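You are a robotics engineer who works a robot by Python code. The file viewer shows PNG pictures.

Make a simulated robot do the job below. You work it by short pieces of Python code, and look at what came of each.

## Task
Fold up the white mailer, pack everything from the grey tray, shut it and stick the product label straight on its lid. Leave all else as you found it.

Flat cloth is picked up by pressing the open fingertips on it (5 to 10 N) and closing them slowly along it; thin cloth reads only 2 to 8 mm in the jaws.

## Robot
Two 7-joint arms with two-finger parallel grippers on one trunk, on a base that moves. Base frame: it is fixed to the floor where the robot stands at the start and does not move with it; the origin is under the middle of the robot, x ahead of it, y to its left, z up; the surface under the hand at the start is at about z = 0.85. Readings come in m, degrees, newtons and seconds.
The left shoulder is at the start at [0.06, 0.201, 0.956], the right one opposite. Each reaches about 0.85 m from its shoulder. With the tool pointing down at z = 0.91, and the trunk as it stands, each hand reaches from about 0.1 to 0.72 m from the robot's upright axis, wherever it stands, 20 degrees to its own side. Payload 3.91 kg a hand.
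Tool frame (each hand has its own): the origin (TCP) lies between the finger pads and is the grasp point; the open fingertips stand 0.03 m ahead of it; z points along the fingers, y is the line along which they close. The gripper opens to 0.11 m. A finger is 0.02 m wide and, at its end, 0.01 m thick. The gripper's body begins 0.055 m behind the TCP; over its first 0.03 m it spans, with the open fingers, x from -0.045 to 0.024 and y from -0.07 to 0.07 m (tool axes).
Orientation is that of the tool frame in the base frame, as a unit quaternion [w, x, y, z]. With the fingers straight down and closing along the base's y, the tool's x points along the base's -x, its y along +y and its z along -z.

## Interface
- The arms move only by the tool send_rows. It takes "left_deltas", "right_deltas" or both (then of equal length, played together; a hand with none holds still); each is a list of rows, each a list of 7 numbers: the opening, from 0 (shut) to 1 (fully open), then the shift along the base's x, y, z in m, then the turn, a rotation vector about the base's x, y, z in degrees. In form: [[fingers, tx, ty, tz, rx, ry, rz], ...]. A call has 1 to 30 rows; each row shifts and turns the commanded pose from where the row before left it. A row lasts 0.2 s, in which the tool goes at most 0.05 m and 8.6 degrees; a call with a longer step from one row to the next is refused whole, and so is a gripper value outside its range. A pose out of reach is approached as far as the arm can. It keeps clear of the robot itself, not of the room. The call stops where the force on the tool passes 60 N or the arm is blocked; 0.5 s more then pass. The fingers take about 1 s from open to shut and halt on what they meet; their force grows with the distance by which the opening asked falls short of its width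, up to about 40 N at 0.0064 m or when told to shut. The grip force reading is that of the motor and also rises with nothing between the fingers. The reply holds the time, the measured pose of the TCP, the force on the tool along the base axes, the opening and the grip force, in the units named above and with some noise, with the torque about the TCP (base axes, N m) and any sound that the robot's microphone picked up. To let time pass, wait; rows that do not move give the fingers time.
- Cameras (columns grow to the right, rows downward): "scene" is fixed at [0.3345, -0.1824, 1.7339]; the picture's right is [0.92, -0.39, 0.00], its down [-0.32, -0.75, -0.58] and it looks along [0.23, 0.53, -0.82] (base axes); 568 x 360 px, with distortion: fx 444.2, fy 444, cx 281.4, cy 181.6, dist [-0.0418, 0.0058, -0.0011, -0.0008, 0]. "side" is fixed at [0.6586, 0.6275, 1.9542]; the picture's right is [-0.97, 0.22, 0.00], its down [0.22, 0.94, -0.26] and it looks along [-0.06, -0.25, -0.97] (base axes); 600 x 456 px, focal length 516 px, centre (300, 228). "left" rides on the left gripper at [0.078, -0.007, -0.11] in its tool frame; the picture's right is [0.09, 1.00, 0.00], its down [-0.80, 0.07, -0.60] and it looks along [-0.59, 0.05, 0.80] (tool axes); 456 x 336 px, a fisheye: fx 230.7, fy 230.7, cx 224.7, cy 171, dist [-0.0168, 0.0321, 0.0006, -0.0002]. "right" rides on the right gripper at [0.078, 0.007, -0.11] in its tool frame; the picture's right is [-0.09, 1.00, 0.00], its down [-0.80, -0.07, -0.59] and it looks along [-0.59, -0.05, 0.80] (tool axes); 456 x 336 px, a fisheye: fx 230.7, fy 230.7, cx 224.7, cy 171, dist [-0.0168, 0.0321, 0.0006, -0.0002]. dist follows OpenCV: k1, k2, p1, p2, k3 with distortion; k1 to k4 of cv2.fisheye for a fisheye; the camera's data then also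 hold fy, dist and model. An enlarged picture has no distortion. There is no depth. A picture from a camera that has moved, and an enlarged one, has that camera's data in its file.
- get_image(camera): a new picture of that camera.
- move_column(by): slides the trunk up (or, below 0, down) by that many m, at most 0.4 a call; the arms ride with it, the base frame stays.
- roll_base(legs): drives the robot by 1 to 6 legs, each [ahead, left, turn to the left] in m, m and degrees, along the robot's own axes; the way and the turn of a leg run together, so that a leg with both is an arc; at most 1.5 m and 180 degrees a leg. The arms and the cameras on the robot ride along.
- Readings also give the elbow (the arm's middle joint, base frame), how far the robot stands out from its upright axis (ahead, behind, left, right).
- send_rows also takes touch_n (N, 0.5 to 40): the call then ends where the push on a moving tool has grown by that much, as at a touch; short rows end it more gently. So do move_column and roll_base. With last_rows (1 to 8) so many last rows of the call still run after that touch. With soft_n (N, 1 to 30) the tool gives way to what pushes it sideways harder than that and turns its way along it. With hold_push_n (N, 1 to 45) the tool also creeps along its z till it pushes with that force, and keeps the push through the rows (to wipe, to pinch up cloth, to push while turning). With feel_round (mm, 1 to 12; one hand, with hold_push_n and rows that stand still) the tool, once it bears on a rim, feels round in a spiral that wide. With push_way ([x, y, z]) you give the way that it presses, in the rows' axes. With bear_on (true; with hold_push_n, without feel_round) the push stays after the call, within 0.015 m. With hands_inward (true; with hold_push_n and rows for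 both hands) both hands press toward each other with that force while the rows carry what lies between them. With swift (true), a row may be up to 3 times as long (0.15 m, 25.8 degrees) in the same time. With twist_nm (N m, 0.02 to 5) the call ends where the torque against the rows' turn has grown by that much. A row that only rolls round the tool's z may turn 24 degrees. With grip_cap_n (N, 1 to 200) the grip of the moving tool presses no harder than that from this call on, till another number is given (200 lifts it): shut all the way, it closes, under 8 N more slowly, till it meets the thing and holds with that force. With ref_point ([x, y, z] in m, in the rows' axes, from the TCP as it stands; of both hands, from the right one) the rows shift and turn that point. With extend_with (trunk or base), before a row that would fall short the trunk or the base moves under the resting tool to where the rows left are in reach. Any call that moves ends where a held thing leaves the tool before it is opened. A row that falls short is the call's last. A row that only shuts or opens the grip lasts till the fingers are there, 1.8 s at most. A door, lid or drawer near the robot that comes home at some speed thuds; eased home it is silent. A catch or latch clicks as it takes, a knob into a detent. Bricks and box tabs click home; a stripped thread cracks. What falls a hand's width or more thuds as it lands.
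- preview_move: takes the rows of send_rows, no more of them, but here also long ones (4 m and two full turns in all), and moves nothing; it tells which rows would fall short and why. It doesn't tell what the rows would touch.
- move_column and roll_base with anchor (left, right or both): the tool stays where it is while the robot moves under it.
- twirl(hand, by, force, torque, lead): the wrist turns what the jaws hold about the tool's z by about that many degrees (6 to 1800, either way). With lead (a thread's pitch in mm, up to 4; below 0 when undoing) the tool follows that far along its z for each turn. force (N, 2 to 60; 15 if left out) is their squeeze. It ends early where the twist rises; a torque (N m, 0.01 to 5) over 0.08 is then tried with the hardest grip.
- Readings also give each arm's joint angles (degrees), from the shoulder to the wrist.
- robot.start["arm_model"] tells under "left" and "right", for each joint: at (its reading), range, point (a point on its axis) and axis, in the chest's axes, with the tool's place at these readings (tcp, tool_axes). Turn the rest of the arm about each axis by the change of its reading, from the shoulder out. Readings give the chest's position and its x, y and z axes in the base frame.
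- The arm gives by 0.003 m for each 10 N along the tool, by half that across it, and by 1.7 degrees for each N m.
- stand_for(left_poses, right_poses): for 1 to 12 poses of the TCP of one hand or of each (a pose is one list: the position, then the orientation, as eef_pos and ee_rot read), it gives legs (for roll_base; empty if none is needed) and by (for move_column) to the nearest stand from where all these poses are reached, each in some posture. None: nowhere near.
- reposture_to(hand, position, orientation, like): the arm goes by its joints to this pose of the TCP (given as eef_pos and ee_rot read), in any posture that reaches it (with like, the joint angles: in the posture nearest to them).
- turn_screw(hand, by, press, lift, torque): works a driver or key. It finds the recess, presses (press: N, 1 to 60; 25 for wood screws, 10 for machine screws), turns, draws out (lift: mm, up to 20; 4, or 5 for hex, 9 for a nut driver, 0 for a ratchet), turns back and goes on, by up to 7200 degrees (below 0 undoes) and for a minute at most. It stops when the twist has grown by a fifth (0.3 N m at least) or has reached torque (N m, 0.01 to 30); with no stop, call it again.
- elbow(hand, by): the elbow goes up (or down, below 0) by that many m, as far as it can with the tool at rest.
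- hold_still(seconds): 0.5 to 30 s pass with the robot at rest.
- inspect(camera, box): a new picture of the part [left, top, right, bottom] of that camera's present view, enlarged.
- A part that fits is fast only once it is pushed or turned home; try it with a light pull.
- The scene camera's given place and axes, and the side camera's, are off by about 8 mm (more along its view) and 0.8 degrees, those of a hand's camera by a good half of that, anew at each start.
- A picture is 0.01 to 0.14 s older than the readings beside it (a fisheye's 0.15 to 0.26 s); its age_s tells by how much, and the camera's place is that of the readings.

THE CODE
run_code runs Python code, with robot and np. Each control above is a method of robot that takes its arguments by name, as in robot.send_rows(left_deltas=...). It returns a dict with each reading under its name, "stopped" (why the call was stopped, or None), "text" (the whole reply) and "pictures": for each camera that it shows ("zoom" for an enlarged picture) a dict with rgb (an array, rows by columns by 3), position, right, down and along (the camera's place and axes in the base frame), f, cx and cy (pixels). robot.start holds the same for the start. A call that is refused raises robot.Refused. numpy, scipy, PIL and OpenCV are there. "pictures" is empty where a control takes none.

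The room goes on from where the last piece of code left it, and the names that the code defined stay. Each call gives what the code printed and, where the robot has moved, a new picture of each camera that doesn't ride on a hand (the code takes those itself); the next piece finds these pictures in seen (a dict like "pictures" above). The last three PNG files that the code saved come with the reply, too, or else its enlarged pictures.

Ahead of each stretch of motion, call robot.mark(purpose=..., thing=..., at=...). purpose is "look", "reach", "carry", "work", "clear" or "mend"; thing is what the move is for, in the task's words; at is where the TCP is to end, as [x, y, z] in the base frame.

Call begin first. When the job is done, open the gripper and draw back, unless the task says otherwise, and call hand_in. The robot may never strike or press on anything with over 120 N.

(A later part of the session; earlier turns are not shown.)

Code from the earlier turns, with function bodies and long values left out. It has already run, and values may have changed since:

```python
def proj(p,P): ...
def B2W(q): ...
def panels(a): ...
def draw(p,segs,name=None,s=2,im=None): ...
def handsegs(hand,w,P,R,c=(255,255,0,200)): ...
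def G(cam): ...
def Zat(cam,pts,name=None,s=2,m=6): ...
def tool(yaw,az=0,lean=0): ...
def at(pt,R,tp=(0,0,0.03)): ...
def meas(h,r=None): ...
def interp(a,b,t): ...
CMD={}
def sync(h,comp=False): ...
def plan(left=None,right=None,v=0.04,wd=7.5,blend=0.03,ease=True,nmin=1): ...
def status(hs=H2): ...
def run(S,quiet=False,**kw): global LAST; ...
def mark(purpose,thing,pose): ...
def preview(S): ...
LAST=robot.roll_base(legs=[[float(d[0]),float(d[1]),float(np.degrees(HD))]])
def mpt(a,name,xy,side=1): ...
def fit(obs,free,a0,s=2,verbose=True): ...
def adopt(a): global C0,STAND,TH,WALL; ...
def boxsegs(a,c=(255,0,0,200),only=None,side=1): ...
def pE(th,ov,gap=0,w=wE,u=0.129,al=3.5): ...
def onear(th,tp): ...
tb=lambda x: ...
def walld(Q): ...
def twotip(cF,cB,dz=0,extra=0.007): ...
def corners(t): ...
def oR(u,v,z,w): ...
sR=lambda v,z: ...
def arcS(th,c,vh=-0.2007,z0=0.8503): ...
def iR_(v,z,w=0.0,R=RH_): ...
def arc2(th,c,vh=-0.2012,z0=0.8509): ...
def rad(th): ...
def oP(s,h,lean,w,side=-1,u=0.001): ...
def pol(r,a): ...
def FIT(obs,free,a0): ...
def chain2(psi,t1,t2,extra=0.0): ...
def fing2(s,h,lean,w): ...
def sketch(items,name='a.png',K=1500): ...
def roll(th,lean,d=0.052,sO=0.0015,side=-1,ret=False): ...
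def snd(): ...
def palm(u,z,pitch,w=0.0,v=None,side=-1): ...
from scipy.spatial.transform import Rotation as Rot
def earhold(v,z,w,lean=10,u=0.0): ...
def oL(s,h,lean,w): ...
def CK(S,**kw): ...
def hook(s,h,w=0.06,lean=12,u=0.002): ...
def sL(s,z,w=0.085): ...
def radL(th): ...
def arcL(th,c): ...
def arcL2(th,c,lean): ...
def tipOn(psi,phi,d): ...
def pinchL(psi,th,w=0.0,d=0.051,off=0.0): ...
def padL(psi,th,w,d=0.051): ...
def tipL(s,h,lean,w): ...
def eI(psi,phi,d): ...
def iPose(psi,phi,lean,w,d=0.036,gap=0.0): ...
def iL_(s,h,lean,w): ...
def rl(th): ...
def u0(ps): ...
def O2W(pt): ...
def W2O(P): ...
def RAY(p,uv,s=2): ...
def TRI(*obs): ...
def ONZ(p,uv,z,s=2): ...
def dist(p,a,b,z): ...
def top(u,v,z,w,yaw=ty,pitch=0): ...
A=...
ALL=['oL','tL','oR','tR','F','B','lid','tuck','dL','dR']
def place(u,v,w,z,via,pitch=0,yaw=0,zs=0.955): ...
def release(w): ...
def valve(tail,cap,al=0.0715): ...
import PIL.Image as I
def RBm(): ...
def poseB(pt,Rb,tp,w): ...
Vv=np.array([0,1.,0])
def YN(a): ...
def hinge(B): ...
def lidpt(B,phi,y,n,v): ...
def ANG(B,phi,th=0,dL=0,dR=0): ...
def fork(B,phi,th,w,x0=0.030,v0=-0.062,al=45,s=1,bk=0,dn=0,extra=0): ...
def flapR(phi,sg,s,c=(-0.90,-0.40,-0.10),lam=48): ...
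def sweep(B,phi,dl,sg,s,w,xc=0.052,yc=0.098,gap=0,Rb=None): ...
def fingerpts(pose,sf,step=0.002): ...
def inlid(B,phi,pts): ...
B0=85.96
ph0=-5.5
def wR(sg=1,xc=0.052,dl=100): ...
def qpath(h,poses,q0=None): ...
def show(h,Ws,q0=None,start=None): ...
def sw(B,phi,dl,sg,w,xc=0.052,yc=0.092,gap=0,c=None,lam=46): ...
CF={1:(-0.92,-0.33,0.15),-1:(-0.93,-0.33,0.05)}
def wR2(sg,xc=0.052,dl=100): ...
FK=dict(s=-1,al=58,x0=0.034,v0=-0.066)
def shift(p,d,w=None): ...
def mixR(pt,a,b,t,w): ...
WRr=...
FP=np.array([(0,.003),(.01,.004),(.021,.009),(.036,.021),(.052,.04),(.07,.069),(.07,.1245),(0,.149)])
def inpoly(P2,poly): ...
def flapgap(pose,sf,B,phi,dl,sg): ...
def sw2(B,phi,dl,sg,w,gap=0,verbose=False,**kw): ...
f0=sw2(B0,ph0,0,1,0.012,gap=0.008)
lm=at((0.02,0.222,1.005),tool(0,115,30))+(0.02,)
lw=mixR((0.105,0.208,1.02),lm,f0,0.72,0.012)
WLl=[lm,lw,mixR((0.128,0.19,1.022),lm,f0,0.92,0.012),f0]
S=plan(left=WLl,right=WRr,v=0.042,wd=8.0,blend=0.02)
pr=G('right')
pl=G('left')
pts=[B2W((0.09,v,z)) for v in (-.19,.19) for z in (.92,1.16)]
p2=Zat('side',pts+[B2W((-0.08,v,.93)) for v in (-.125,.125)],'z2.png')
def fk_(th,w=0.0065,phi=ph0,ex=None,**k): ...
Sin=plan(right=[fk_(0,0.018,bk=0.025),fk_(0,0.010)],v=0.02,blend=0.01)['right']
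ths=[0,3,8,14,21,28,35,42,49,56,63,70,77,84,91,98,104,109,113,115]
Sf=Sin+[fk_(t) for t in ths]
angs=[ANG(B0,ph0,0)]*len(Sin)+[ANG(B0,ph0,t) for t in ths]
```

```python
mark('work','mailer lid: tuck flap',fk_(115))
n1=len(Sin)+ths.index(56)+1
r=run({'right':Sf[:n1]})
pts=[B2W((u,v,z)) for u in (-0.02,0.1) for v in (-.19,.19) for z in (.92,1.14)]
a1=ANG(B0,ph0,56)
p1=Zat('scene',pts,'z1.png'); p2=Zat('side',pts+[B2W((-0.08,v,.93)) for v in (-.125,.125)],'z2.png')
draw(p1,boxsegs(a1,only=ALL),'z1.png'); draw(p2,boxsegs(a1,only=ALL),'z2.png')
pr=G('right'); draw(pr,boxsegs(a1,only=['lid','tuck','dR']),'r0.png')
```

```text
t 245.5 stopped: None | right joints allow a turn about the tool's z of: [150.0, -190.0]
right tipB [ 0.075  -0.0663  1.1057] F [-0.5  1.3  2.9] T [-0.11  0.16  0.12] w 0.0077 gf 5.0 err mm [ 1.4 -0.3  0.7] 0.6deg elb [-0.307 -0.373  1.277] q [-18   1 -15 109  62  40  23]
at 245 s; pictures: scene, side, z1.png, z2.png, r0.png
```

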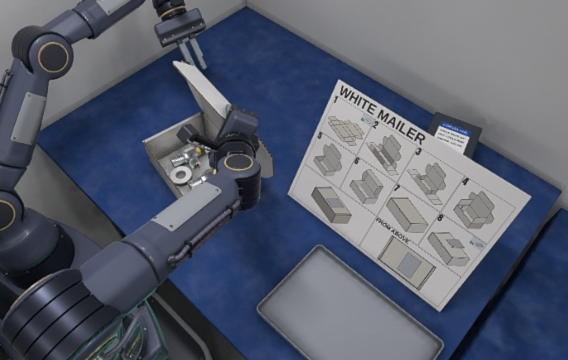

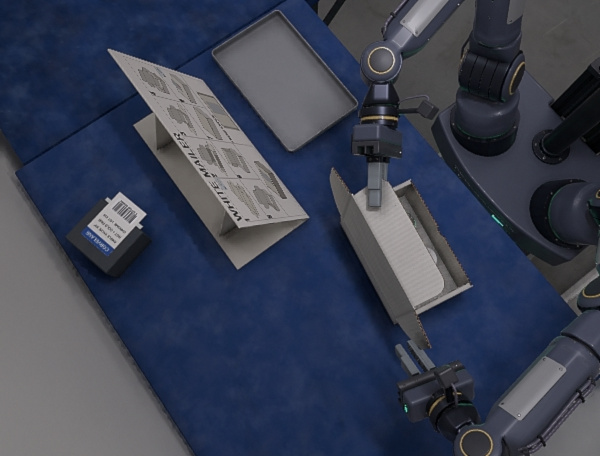

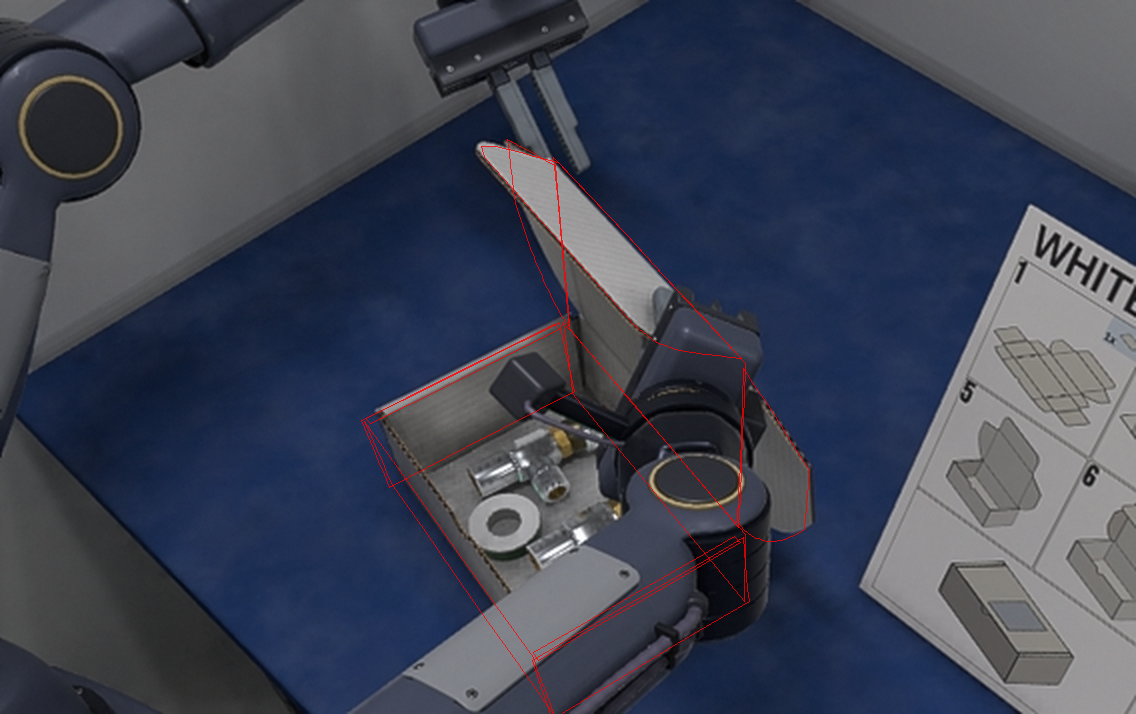

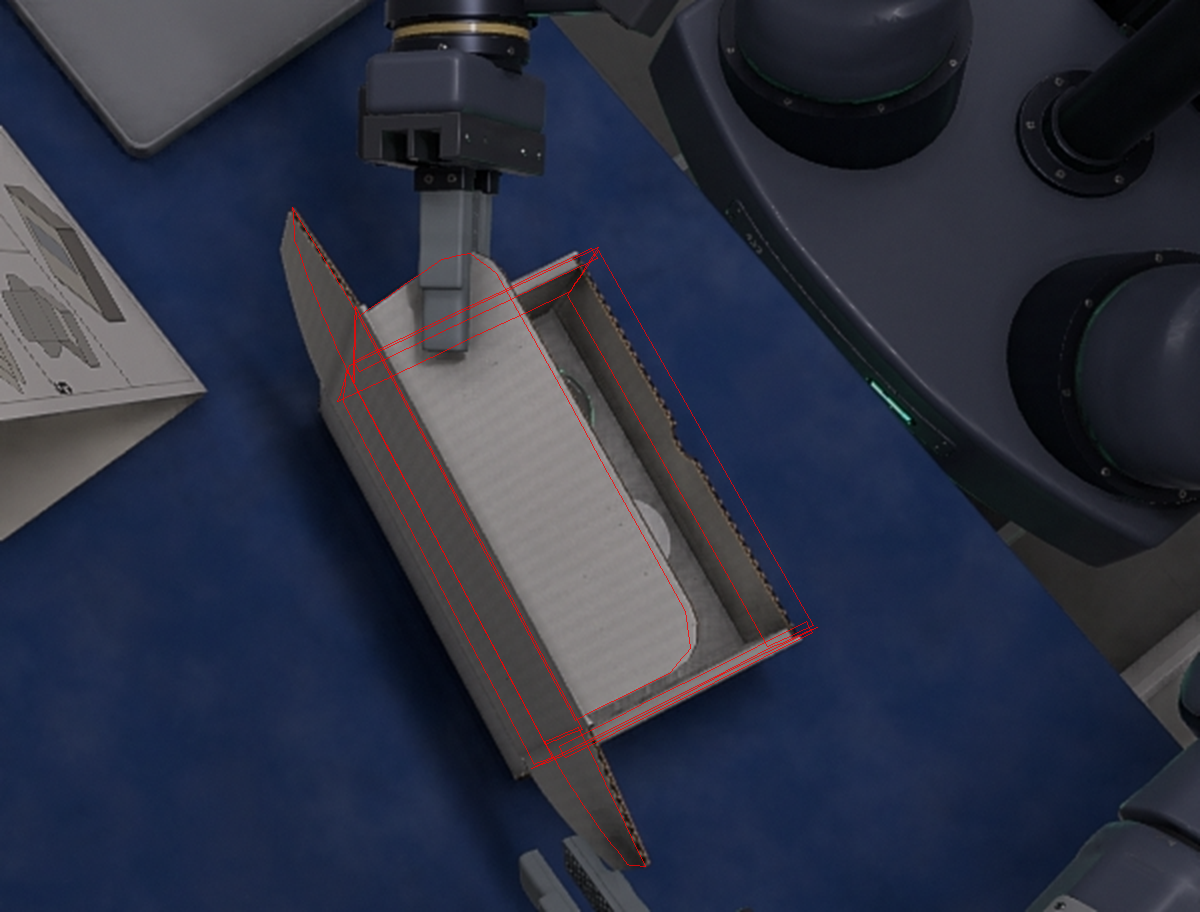

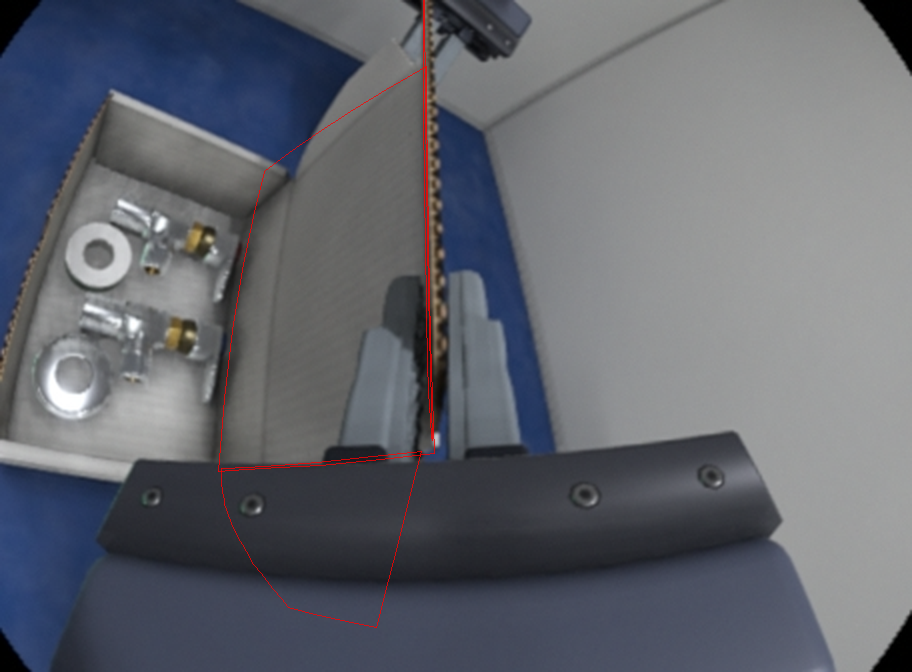

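```python
def corn(p,a,names):
    pn=panels(a)
    for k in names:
        print(k,[(tuple(xy),tuple(np.round(2*np.array(proj(p,B2W(mpt(a,k,xy))))[0]).astype(int).tolist())) for xy in pn[k][2]])
corn(p2,a1,['oL','oR','B','lid','dL','dR']); print(); corn(p1,a1,['oL','F','dR','lid'])
I.fromarray(p2['rgb']).resize((1200,912),I.LANCZOS).save('z2.png'); I.fromarray(p1['rgb']).resize((p1['rgb'].shape[1]*2,p1['rgb'].shape[0]*2),I.LANCZOS).save('z1.png')
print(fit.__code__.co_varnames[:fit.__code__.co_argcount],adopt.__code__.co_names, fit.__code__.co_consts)
```

```text
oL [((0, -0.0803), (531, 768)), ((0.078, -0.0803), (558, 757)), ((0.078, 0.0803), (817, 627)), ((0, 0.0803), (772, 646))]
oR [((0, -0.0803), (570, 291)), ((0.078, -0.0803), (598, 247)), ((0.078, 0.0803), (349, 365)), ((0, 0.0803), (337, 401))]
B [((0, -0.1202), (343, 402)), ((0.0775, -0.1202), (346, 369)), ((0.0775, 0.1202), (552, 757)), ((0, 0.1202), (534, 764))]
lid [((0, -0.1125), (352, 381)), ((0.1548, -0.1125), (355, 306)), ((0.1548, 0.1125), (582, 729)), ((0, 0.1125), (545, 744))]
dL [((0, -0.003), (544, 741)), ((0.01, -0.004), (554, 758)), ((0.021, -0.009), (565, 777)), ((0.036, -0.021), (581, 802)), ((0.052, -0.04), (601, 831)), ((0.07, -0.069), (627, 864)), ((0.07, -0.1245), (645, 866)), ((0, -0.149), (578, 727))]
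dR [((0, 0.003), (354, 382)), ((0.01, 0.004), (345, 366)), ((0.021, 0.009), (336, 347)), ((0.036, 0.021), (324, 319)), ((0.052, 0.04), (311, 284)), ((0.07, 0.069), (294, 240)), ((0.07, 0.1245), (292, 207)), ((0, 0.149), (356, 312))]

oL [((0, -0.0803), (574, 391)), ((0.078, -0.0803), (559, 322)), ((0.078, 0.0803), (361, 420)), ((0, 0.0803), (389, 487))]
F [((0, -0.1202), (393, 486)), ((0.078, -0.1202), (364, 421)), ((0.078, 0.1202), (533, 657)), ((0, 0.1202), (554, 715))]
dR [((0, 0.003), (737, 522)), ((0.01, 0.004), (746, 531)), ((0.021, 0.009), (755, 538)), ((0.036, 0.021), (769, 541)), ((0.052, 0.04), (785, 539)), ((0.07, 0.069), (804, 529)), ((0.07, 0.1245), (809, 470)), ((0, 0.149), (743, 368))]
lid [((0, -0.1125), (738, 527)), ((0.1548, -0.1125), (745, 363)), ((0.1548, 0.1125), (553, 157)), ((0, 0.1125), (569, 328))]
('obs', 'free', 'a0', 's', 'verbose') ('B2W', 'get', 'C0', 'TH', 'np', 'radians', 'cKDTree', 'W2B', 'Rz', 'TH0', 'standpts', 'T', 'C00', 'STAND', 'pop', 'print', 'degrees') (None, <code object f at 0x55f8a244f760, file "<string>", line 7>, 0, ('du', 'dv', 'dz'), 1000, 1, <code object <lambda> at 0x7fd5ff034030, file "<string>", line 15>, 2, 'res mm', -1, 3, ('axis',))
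at 245 s; pictures: z2.png, z1.png
```

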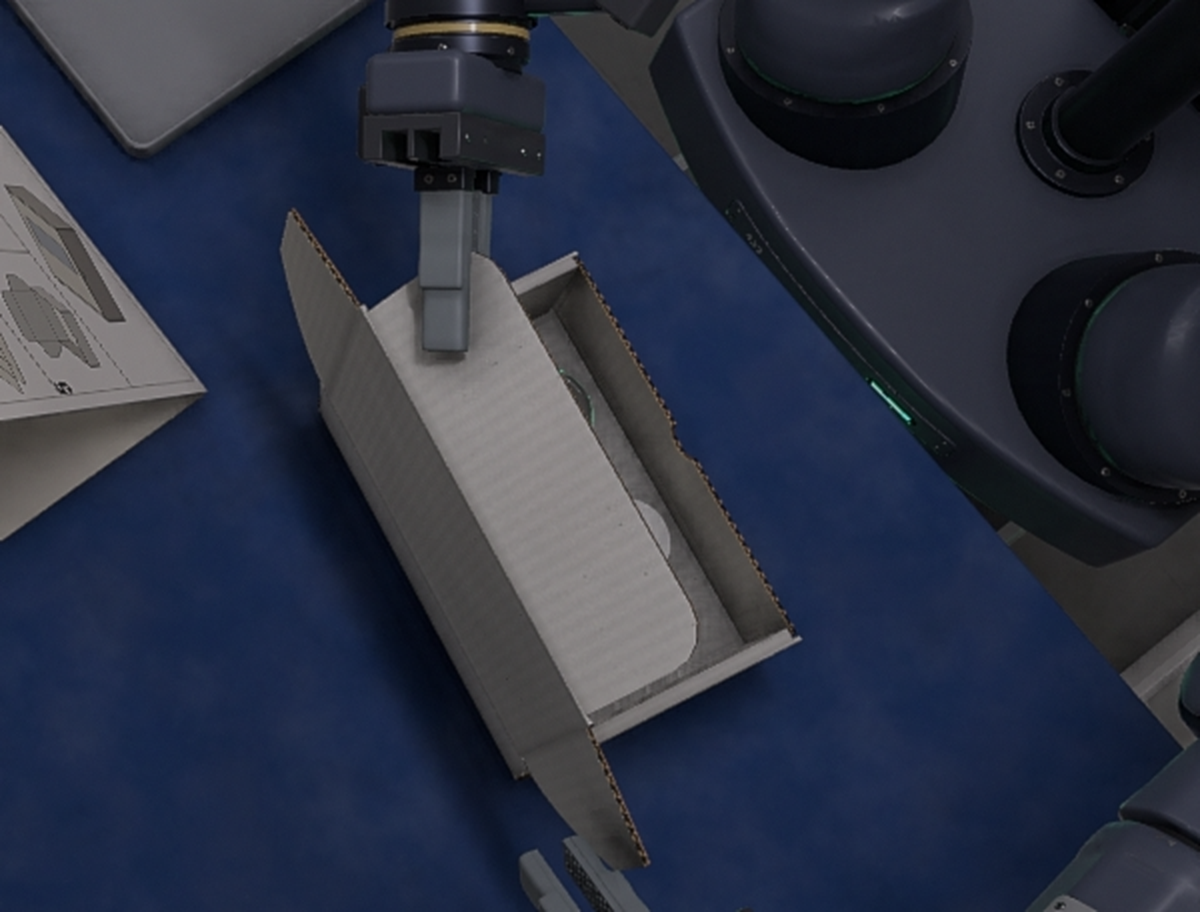

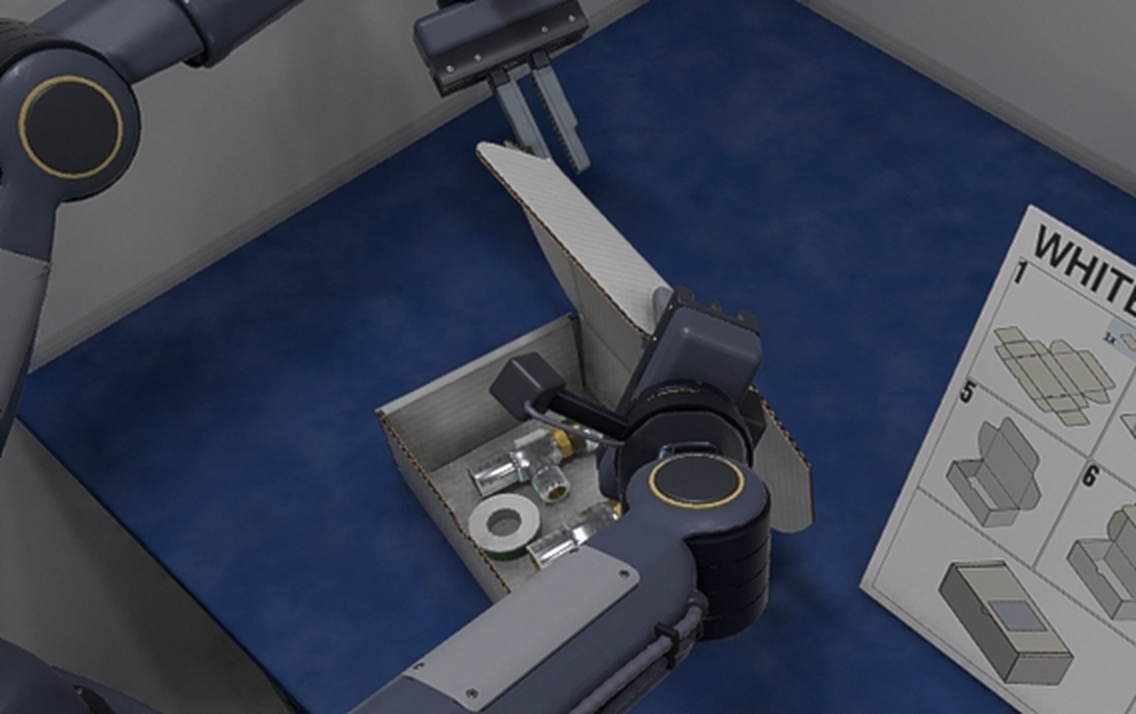

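```python
obs=[(p2,(577,252),'oR',(0.078,-0.0803)),(p2,(801,638),'oL',(0.078,0.0803)),(p2,(321,409),'B',(0,-0.1202)),(p2,(517,777),'B',(0,0.1202)),
(p2,(292,209),'dR',(0.07,0.1245)),(p2,(284,247),'dR',(0.07,0.069)),(p2,(647,864),'dL',(0.07,-0.1245)),(p2,(364,307),'lid',(0.1548,-0.1125)),(p2,(590,724),'lid',(0.1548,0.1125)),
(p1,(376,411),'oL',(0.078,0.0803)),(p1,(573,313),'oL',(0.078,-0.0803)),(p1,(811,522),'dR',(0.07,0.069)),(p1,(810,465),'dR',(0.07,0.1245)),(p2,(697,628),'tuck',(0.0723,0.087)),(p2,(497,268),'tuck',(0.0723,-0.087))]
a2=FIT(obs,['du','dv','rot','B','lid','tuck'],a1); print(a2)
```

```text
{'du': 12.75, 'dv': 0.86, 'rot': 0.3, 'B': 85.34, 'lid': 5.57, 'tuck': 43.73} res mm [3.4 1.3 3.2 0.8 0.5 0.8 2.2 1.  1.8 1.3 0.9 1.  2.  7.6 2.1]
{'F': np.float64(88.86729604612337), 'eBR': 90, 'B': np.float64(85.34016883291794), 'lid': np.float64(5.5654367991592135), 'eFL': 90, 'eBL': 90, 'eFR': 90, 'oR': 90, 'tR': 88, 'iR': 92, 'oL': 90, 'tL': 88, 'iL': 92, 'tuck': np.float64(43.73186716629449), 'dL': 0, 'dR': 0, 'du': np.float64(0.01275174676803214), 'dv': np.float64(0.0008608376306412615), 'rot': np.float64(0.30064500100464936)}
at 245 s; pictures: none, as the robot has not moved
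```

```python
obs=obs[:-2]+[(p2,(693,654),'tuck',(0.066,0.102)),(p2,(696,619),'tuck',(0.0723,0.087))]
a2=FIT(obs,['du','dv','rot','B','lid','tuck'],a1)
draw(p1,boxsegs(a2,only=ALL),'z1.png'); draw(p2,boxsegs(a2,only=ALL),'z2.png'); status()
```

```text
{'du': 12.75, 'dv': 0.83, 'rot': 0.32, 'B': 85.56, 'lid': 5.16, 'tuck': 43.75} res mm [3.4 1.3 3.2 0.8 0.5 0.7 2.2 1.1 1.8 1.3 0.9 1.  1.9 2.3 4.3]
left tipB [0.1276 0.1623 1.0178] F [-0.1  0.2  0. ] T [ 0.01 -0.    0.01] w 0.0122 gf 0.0 err mm [-0.2  0.4 -0.2] 0.1deg elb [-0.171  0.244  1.164] q [ -3  51 -10  34  32 105  73]
right tipB [ 0.075  -0.0663  1.1057] F [-0.5  1.3  2.9] T [-0.11  0.16  0.12] w 0.0077 gf 5.0 err mm [ 1.4 -0.3  0.7] 0.6deg elb [-0.307 -0.373  1.277] q [-18   1 -15 109  62  40  23]
at 245 s; pictures: z1.png, z2.png
```

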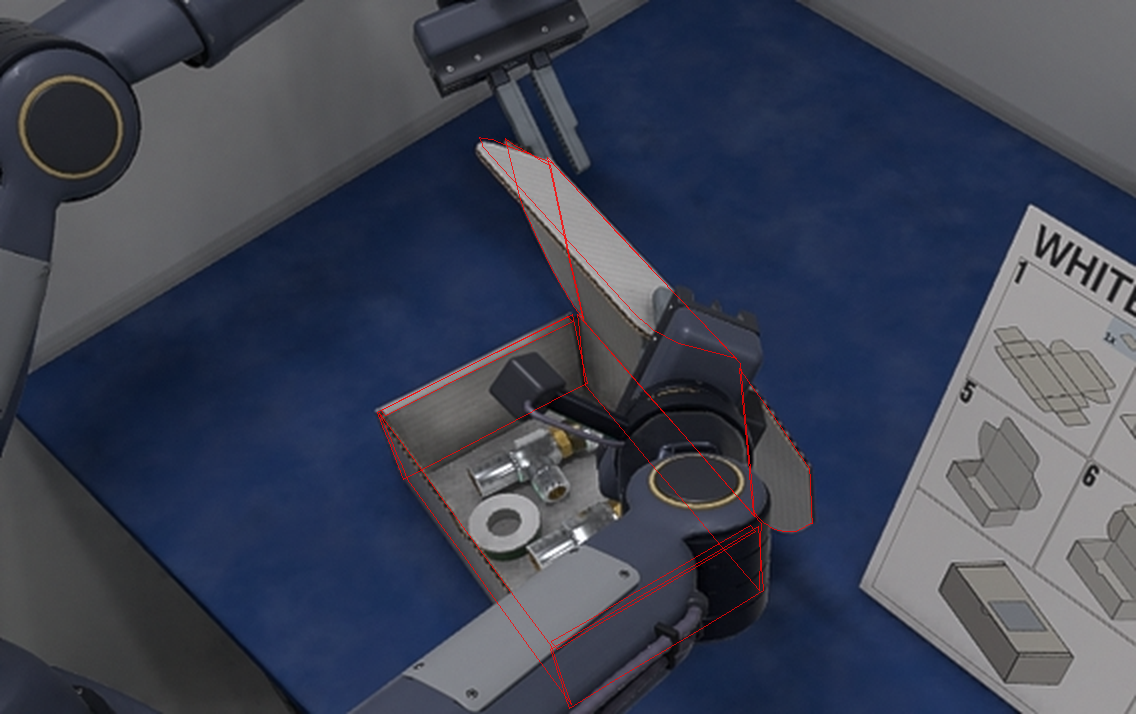

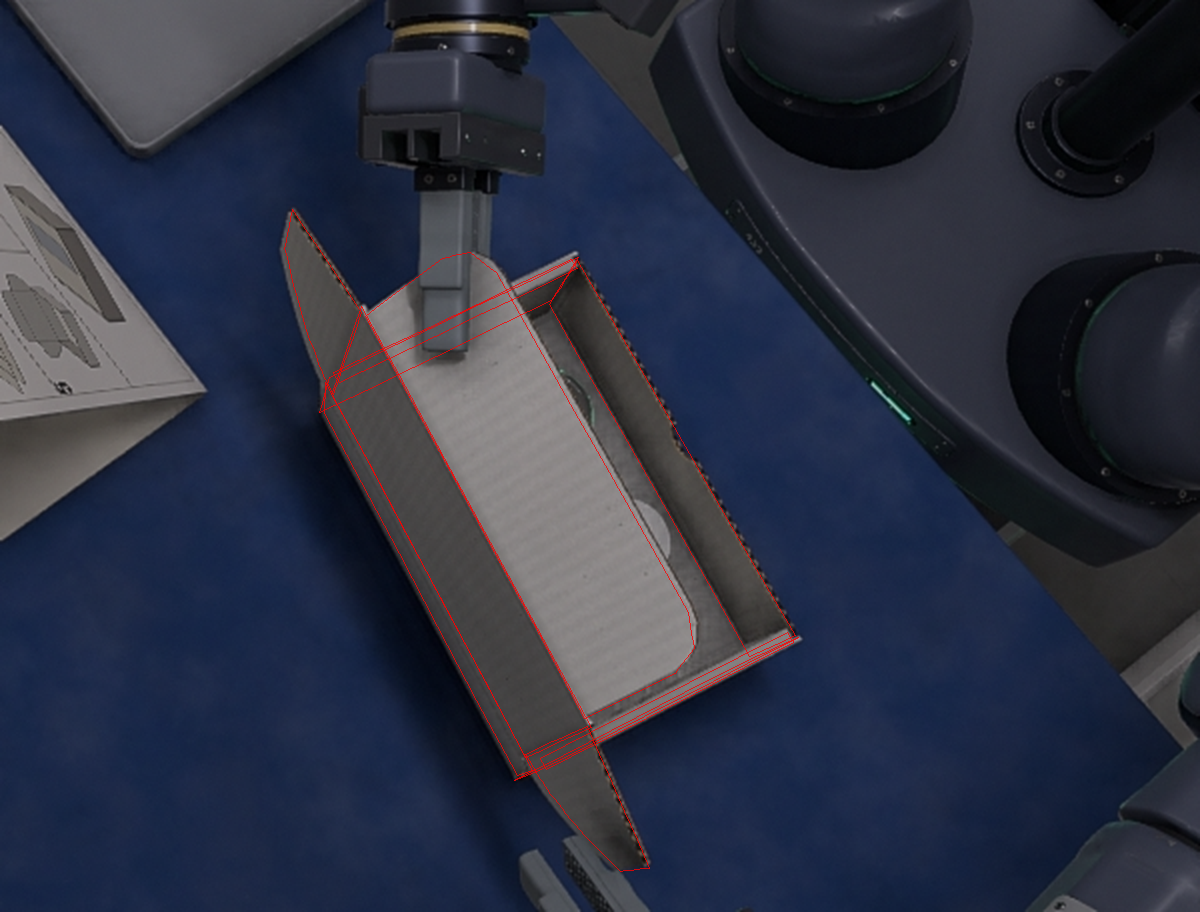

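```python
a2['tuck']=47; A=adopt(a2) or a2; print(A)
B1=float(A['B']); ph1=float(A['lid']+A['B']-90)
def rotabout(p,ptB,axB,deg,w=None):
    c=B2W(ptB); Q=Rot.from_rotvec(RBm()@np.array(axB,float)*np.radians(deg)).as_matrix()
    return (c+Q@(p[0]-c),Q@p[1],p[2] if w is None else w)
cr=lidpt(B1,ph1,0.1548,0,0); base=CMD['right']
ds=[4,11,18.5,26,33.5,41,48.5,55,60,64,66]
Sf2=[rotabout(base,cr,(0,-1,0),d) for d in ds]
print(tb(Sf2[-1]),CK({'right':Sf2},ang=lambda i:ANG(B1,ph1,47+ds[i]),skip=('tuck',)))
```

```text
box frame [0.4025 0.46   0.    ] 13.061500142502652
{'F': np.float64(88.86729604612337), 'eBR': 90, 'B': np.float64(85.55852739659122), 'lid': np.float64(5.157417266938649), 'eFL': 90, 'eBL': 90, 'eFR': 90, 'oR': 90, 'tR': 88, 'iR': 92, 'oL': 90, 'tL': 88, 'iL': 92, 'tuck': 47, 'dL': 0, 'dR': 0}
[ 0.0541 -0.0672  1.0717] 11 rows {'right -ikerr': (-0.0001, 1), 'right jmargin': (25.2272, (7, 4)), 'right wall': (0.5254, 8), 'right stand': (0.1494, 10), 'right table': (0.0958, 10), 'hand-hand': (0.2244, 10), 'arm-arm': (0.2928, 10)}
{'right': array([ -9,  20, -19, 126, 117,  79, -95])}
at 245 s; pictures: none, as the robot has not moved
```

```python
r=run({'right':Sf2})
def look(a,only=ALL,hi=1.14,u0=-0.08):
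    global p1,p2
    pts=[B2W((u,v,z)) for u in (u0,0.1) for v in (-.19,.19) for z in (.90,hi)]
    p1=Zat('scene',pts,'z1.png'); p2=Zat('side',pts,'z2.png')
    draw(p1,boxsegs(a,only=only),'z1.png'); draw(p2,boxsegs(a,only=only),'z2.png')
a1=ANG(B1,ph1,113); look(a1)
pr=G('right'); draw(pr,boxsegs(a1,only=['lid','tuck','dR']),'r0.png')
```

```text
t 248.1 stopped: None | right joints allow a turn about the tool's z of: [270.0, -80.0]
right tipB [ 0.0546 -0.0682  1.0711] F [-0.4 -0.7  3.2] T [-0.07  0.07  0.  ] w 0.0067 gf 1.6 err mm [ 0.4 -0.9 -0.5] 0.5deg elb [-0.221 -0.328  1.263] q [-11  20 -22 126 117  80 -95]
at 248 s; pictures: scene, side, z1.png, z2.png, r0.png
```

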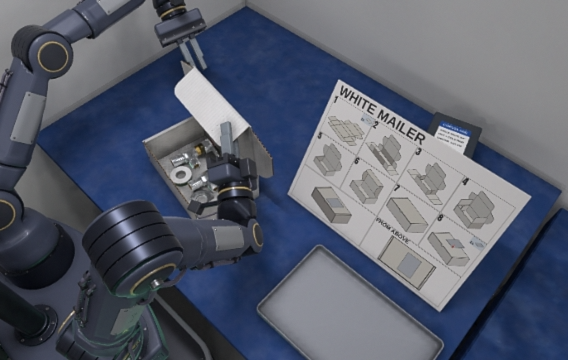

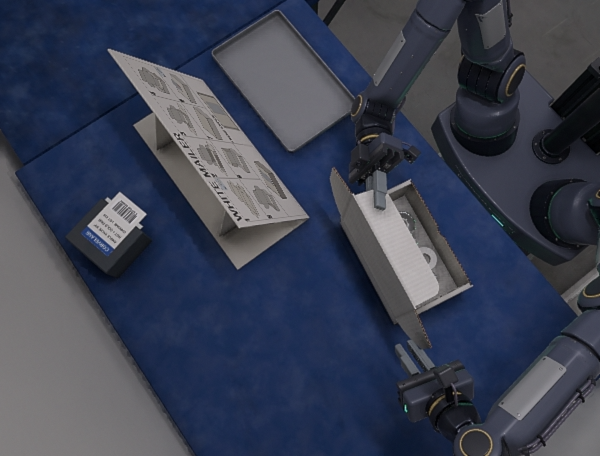

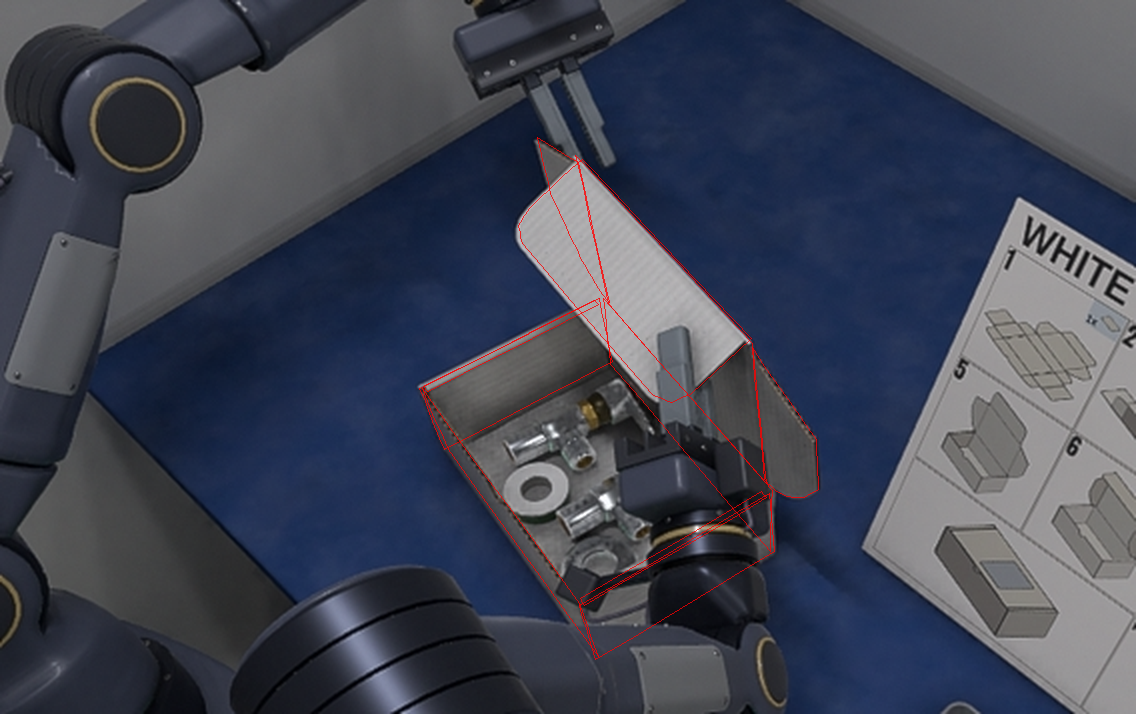

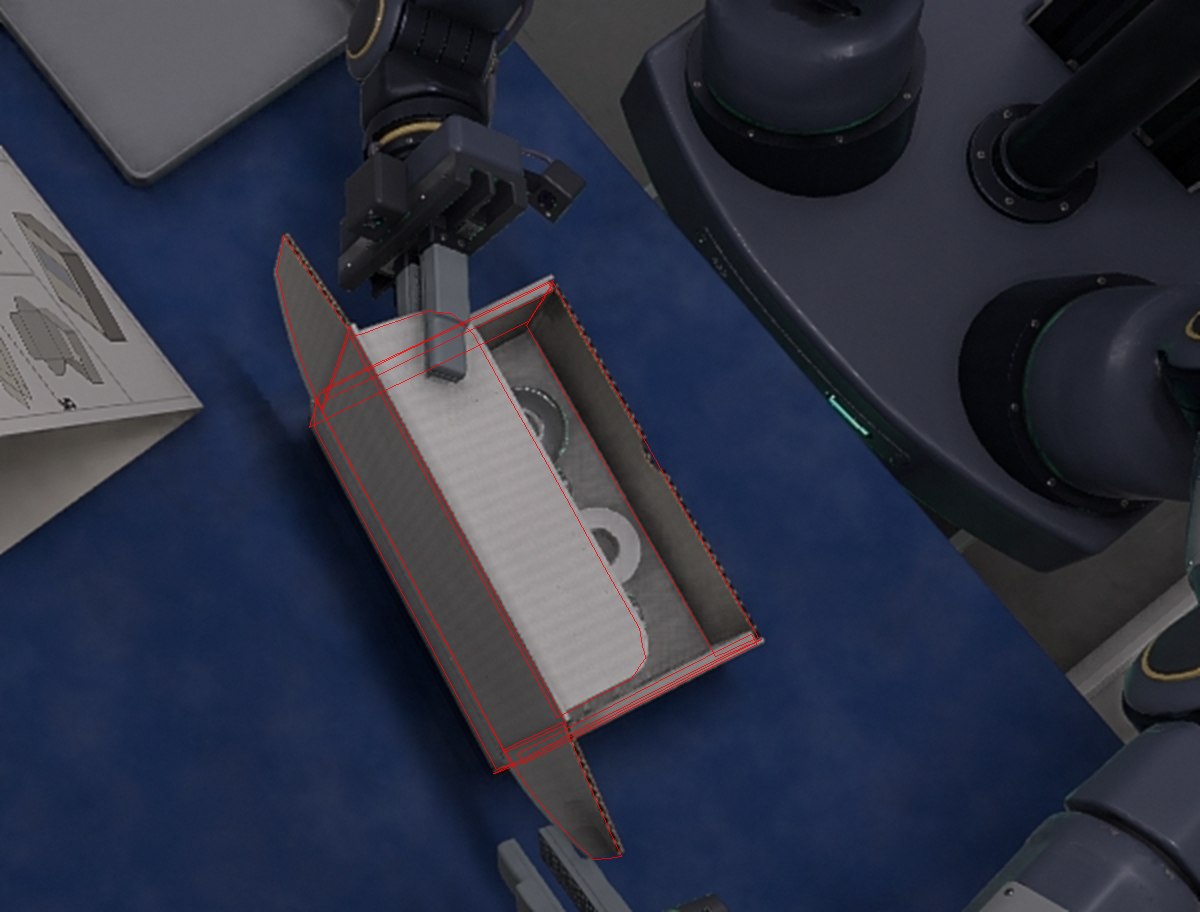

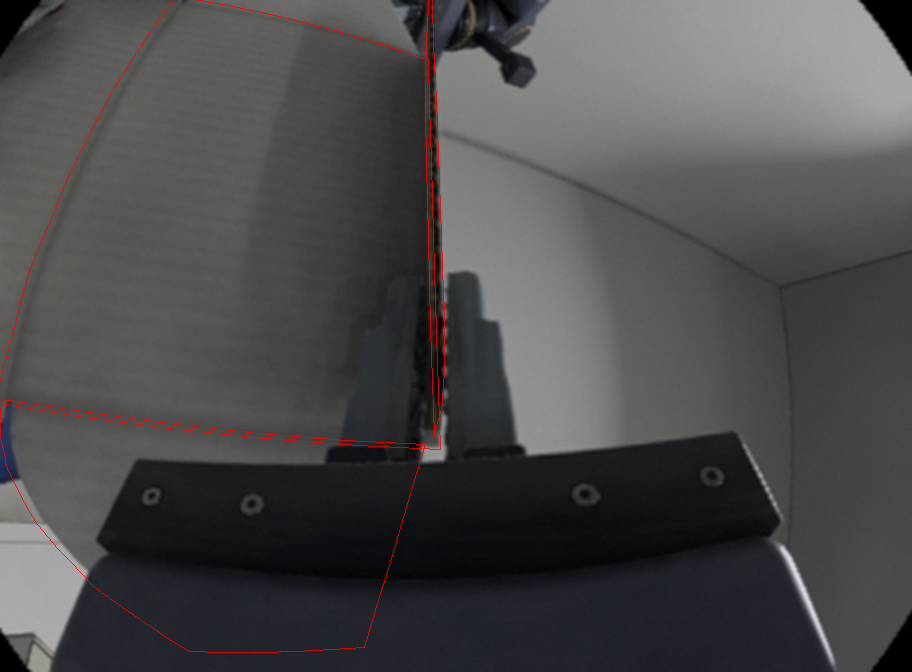

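```python
dsb=[63,57,50,43,36,29,23,18,15,14,14]
SR=[rotabout(base,cr,(0,-1,0),d) for d in dsb]
dls=[0,6,15,25,35,45,55,65,74,81,85]
ws=[0.014,0.02,0.028,0.037,0.046,0.054,0.061,0.066,0.068,0.068,0.068]
SL=[sw2(B1,ph1,d,1,w) for d,w in zip(dls,ws)]
S={'left':SL,'right':SR}
print(CK(S,ang=lambda i:ANG(B1,ph1,47+dsb[i],dls[i],0),skip=('tuck',)))
sfL=flapR(0,1,-1,CF[1])[1]; sfR=flapR(0,-1,-1,CF[-1])[1]
for d,p in zip(dls,SL):
    q=inlid(B1,ph1,fingerpts(p,-sfL)); print(d,tb(p),'rear finger',np.round(q[np.argmax(q[:,1])],4))
print(tb(CMD['left'])); print(preview(S))
```

```text
11 rows {'left -ikerr': (-0.0001, 7), 'left jmargin': (12.6905, (10, 6)), 'left wall': (0.0809, 1), 'left stand': (0.2679, 10), 'left table': (0.1621, 10), 'left dL': (0.0016, 1), 'right -ikerr': (-0.0001, 5), 'right jmargin': (25.2733, (2, 4)), 'right wall': (0.5254, 0), 'right stand': (0.1531, 0), 'right table': (0.1029, 0), 'hand-hand': (0.1722, 10), 'arm-arm': (0.2928, 10)}
{'left': array([ -7,  43,  -7,  50,  30, 102,  62]), 'right': array([-20,   0, -18, 117,  84,  38, -10])}
0 [0.1113 0.1616 1.0232] rear finger [ 0.1718 -0.0275  0.2201]
6 [0.107  0.1621 1.0236] rear finger [ 0.1729 -0.0272  0.2203]
15 [0.1002 0.1613 1.0242] rear finger [ 0.1743 -0.0258  0.2186]
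25 [0.0941 0.1582 1.0249] rear finger [ 0.1598 -0.0256  0.198 ]
35 [0.0897 0.1539 1.0255] rear finger [ 0.1077 -0.0254  0.1424]
45 [0.0851 0.1477 1.026 ] rear finger [ 0.1088 -0.0244  0.1349]
55 [0.0807 0.1398 1.0264] rear finger [ 0.1098 -0.023   0.1255]
65 [0.0765 0.1305 1.0266] rear finger [ 0.1104 -0.0208  0.1147]
74 [0.0728 0.1216 1.0266] rear finger [ 0.1105 -0.0177  0.1048]
81 [0.0702 0.1153 1.0265] rear finger [ 0.1103 -0.0149  0.0981]
85 [0.0691 0.1116 1.0264] rear finger [ 0.1102 -0.0135  0.0941]
[0.116  0.1605 1.018 ]
preview: every row is in reach
None
at 248 s; pictures: scene, side
```

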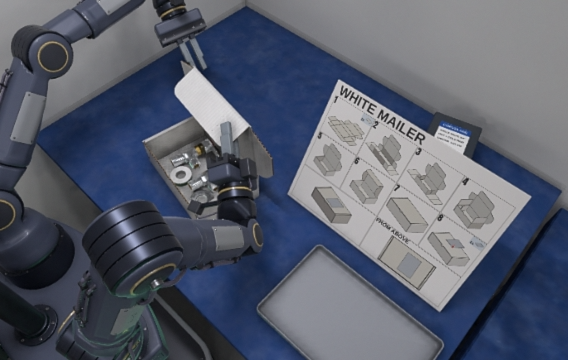

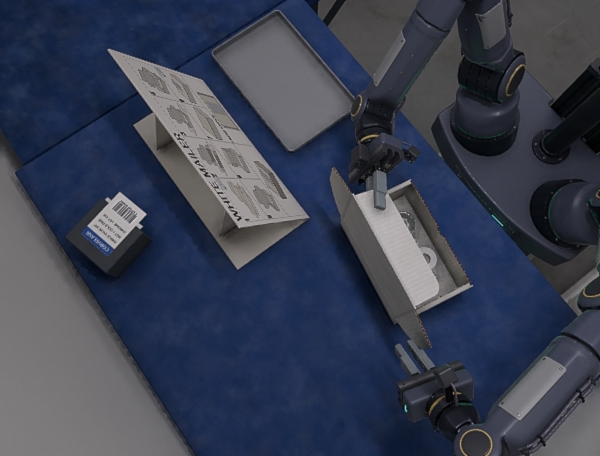

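```python
mark('work','mailer lid: left dust flap',SL[-1])
r=run(S)
a1=ANG(B1,ph1,63,85,0); look(a1)
pl=G('left'); draw(pl,boxsegs(a1,only=['lid','tuck','dL','oL','tL']),'l0.png')
```

```text
t 248.7 stopped: stopped in row 1 (right hand): the held thing left the tool; the commanded pose is now the measured one | left joints allow a turn about the tool's z of: [260.0, -100.0] | right joints allow a turn about the tool's z of: [270.0, -80.0] | stopped in row 1 (right hand): the held thing left the tool; the commanded pose is now the measured one
left tipB [0.1169 0.1591 1.0181] F [ 0.2  0.3 -0.7] T [-0.02  0.   -0.02] w 0.0169 gf 0.0 err mm [ 0.   0.  -0.1] 0.0deg elb [-0.181  0.246  1.163] q [ -3  50  -9  35  32 105  73]
right tipB [ 0.0545 -0.0681  1.0711] F [ 0.2 -0.8  2. ] T [-0.06  0.06 -0.04] w 0.0067 gf 1.8 err mm [ 0.  -0.1  0.3] 0.0deg elb [-0.224 -0.328  1.264] q [-11  19 -22 126 117  80 -95]
at 249 s; pictures: scene, side, z1.png, z2.png, l0.png
```

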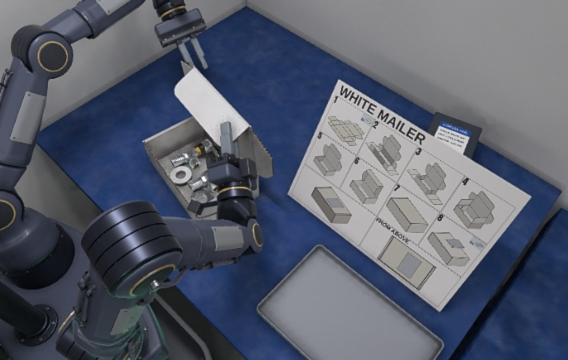

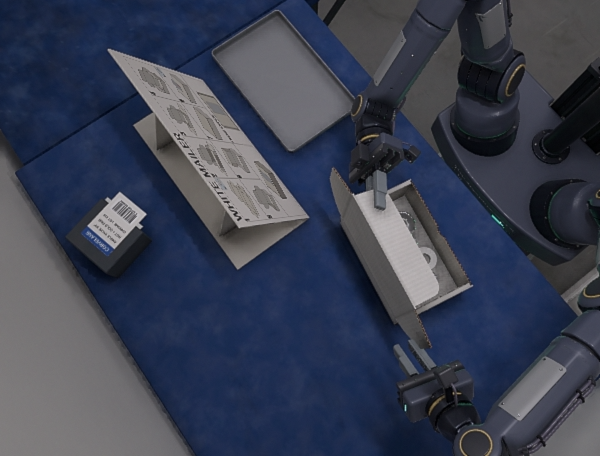

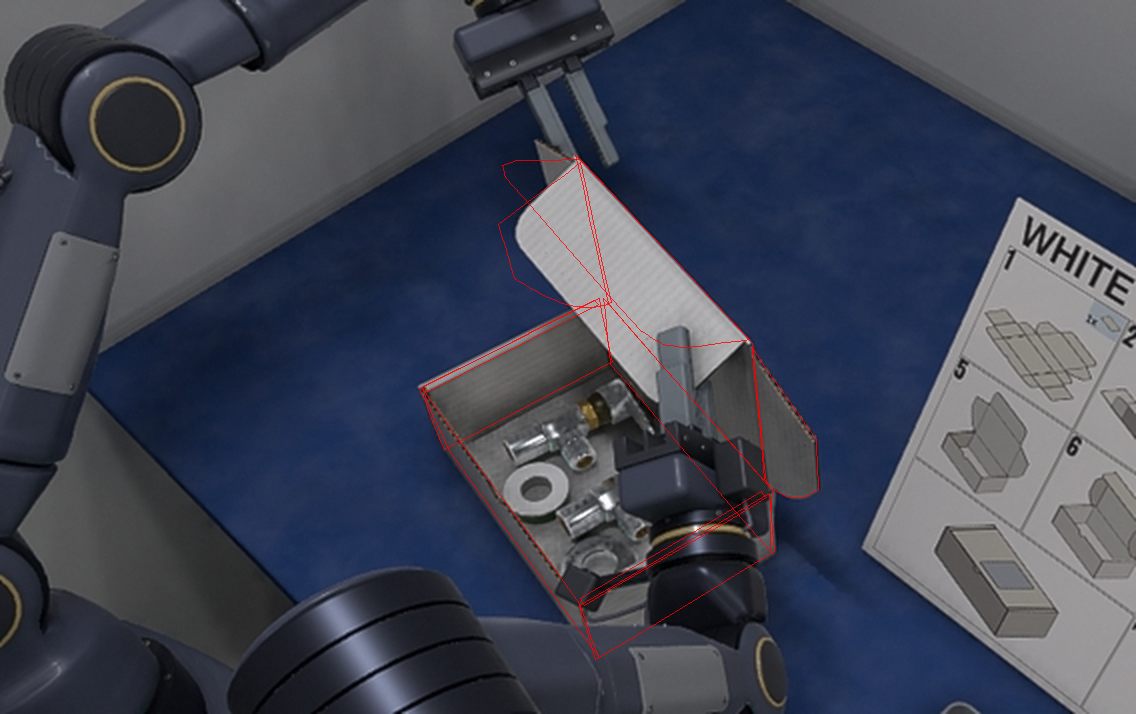

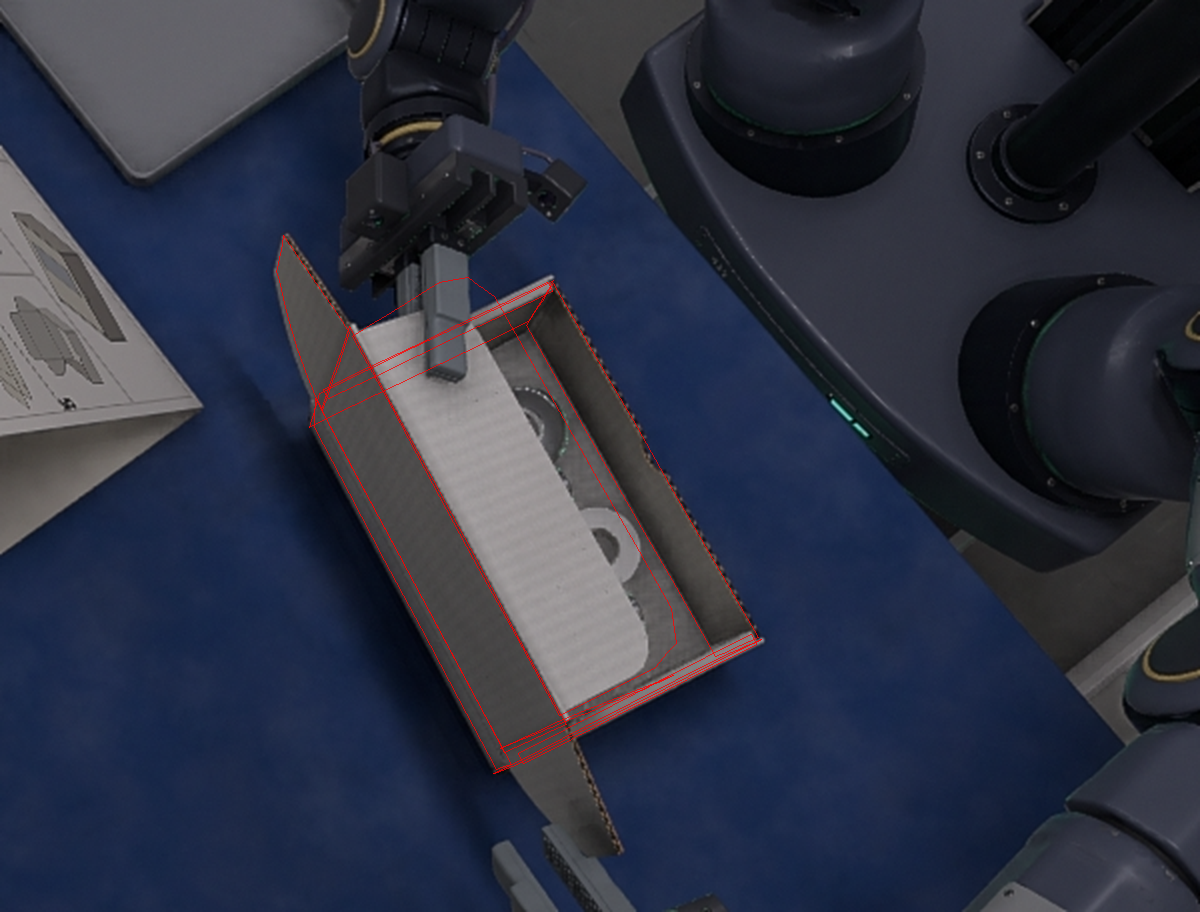

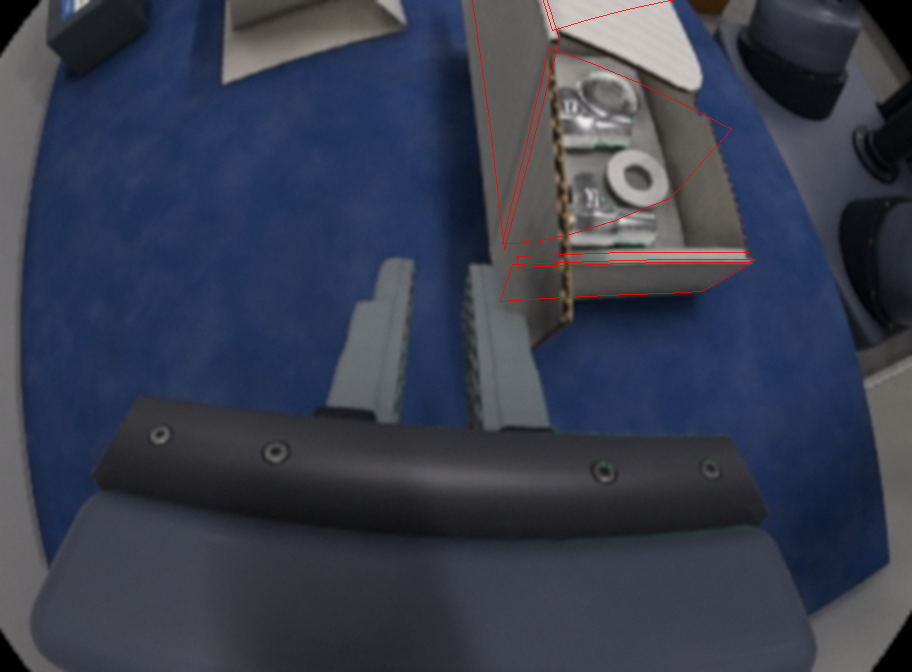

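```python
print(tb(CMD['left']),tb(CMD['right']),CMD['left'][2],CMD['right'][2])
SL[0]=sw2(B1,ph1,0,1,0.017)
r=run({'left':SL,'right':SR})
a1=ANG(B1,ph1,63,85,0); look(a1)
pl=G('left'); draw(pl,boxsegs(a1,only=['lid','tuck','dL','oL','tL']),'l0.png')
```

```text
[0.1168 0.1591 1.0182] [ 0.0544 -0.068   1.0708] 0.068 0.0065
t 251.7 stopped: None | left joints allow a turn about the tool's z of: [250.0, -120.0] | right joints allow a turn about the tool's z of: [180.0, -160.0]
left tipB [0.0678 0.1125 1.0263] F [1.3 3.3 0.5] T [ 0.09 -0.02 -0.12] w 0.068 gf 0.0 err mm [-0.9  0.8  0. ] 0.8deg elb [-0.209  0.235  1.197] q [ -7  43  -7  49  29 103  62]
right tipB [ 0.0553 -0.0688  1.0978] F [-0.3 -2.9 -2.6] T [-0.27  0.17  0.22] w 0.0077 gf 6.9 err mm [-0.7 -1.5 -1. ] 0.6deg elb [-0.328 -0.372  1.276] q [-19   0 -17 117  82  38  -9]
at 252 s; pictures: scene, side, z1.png, z2.png, l0.png
```

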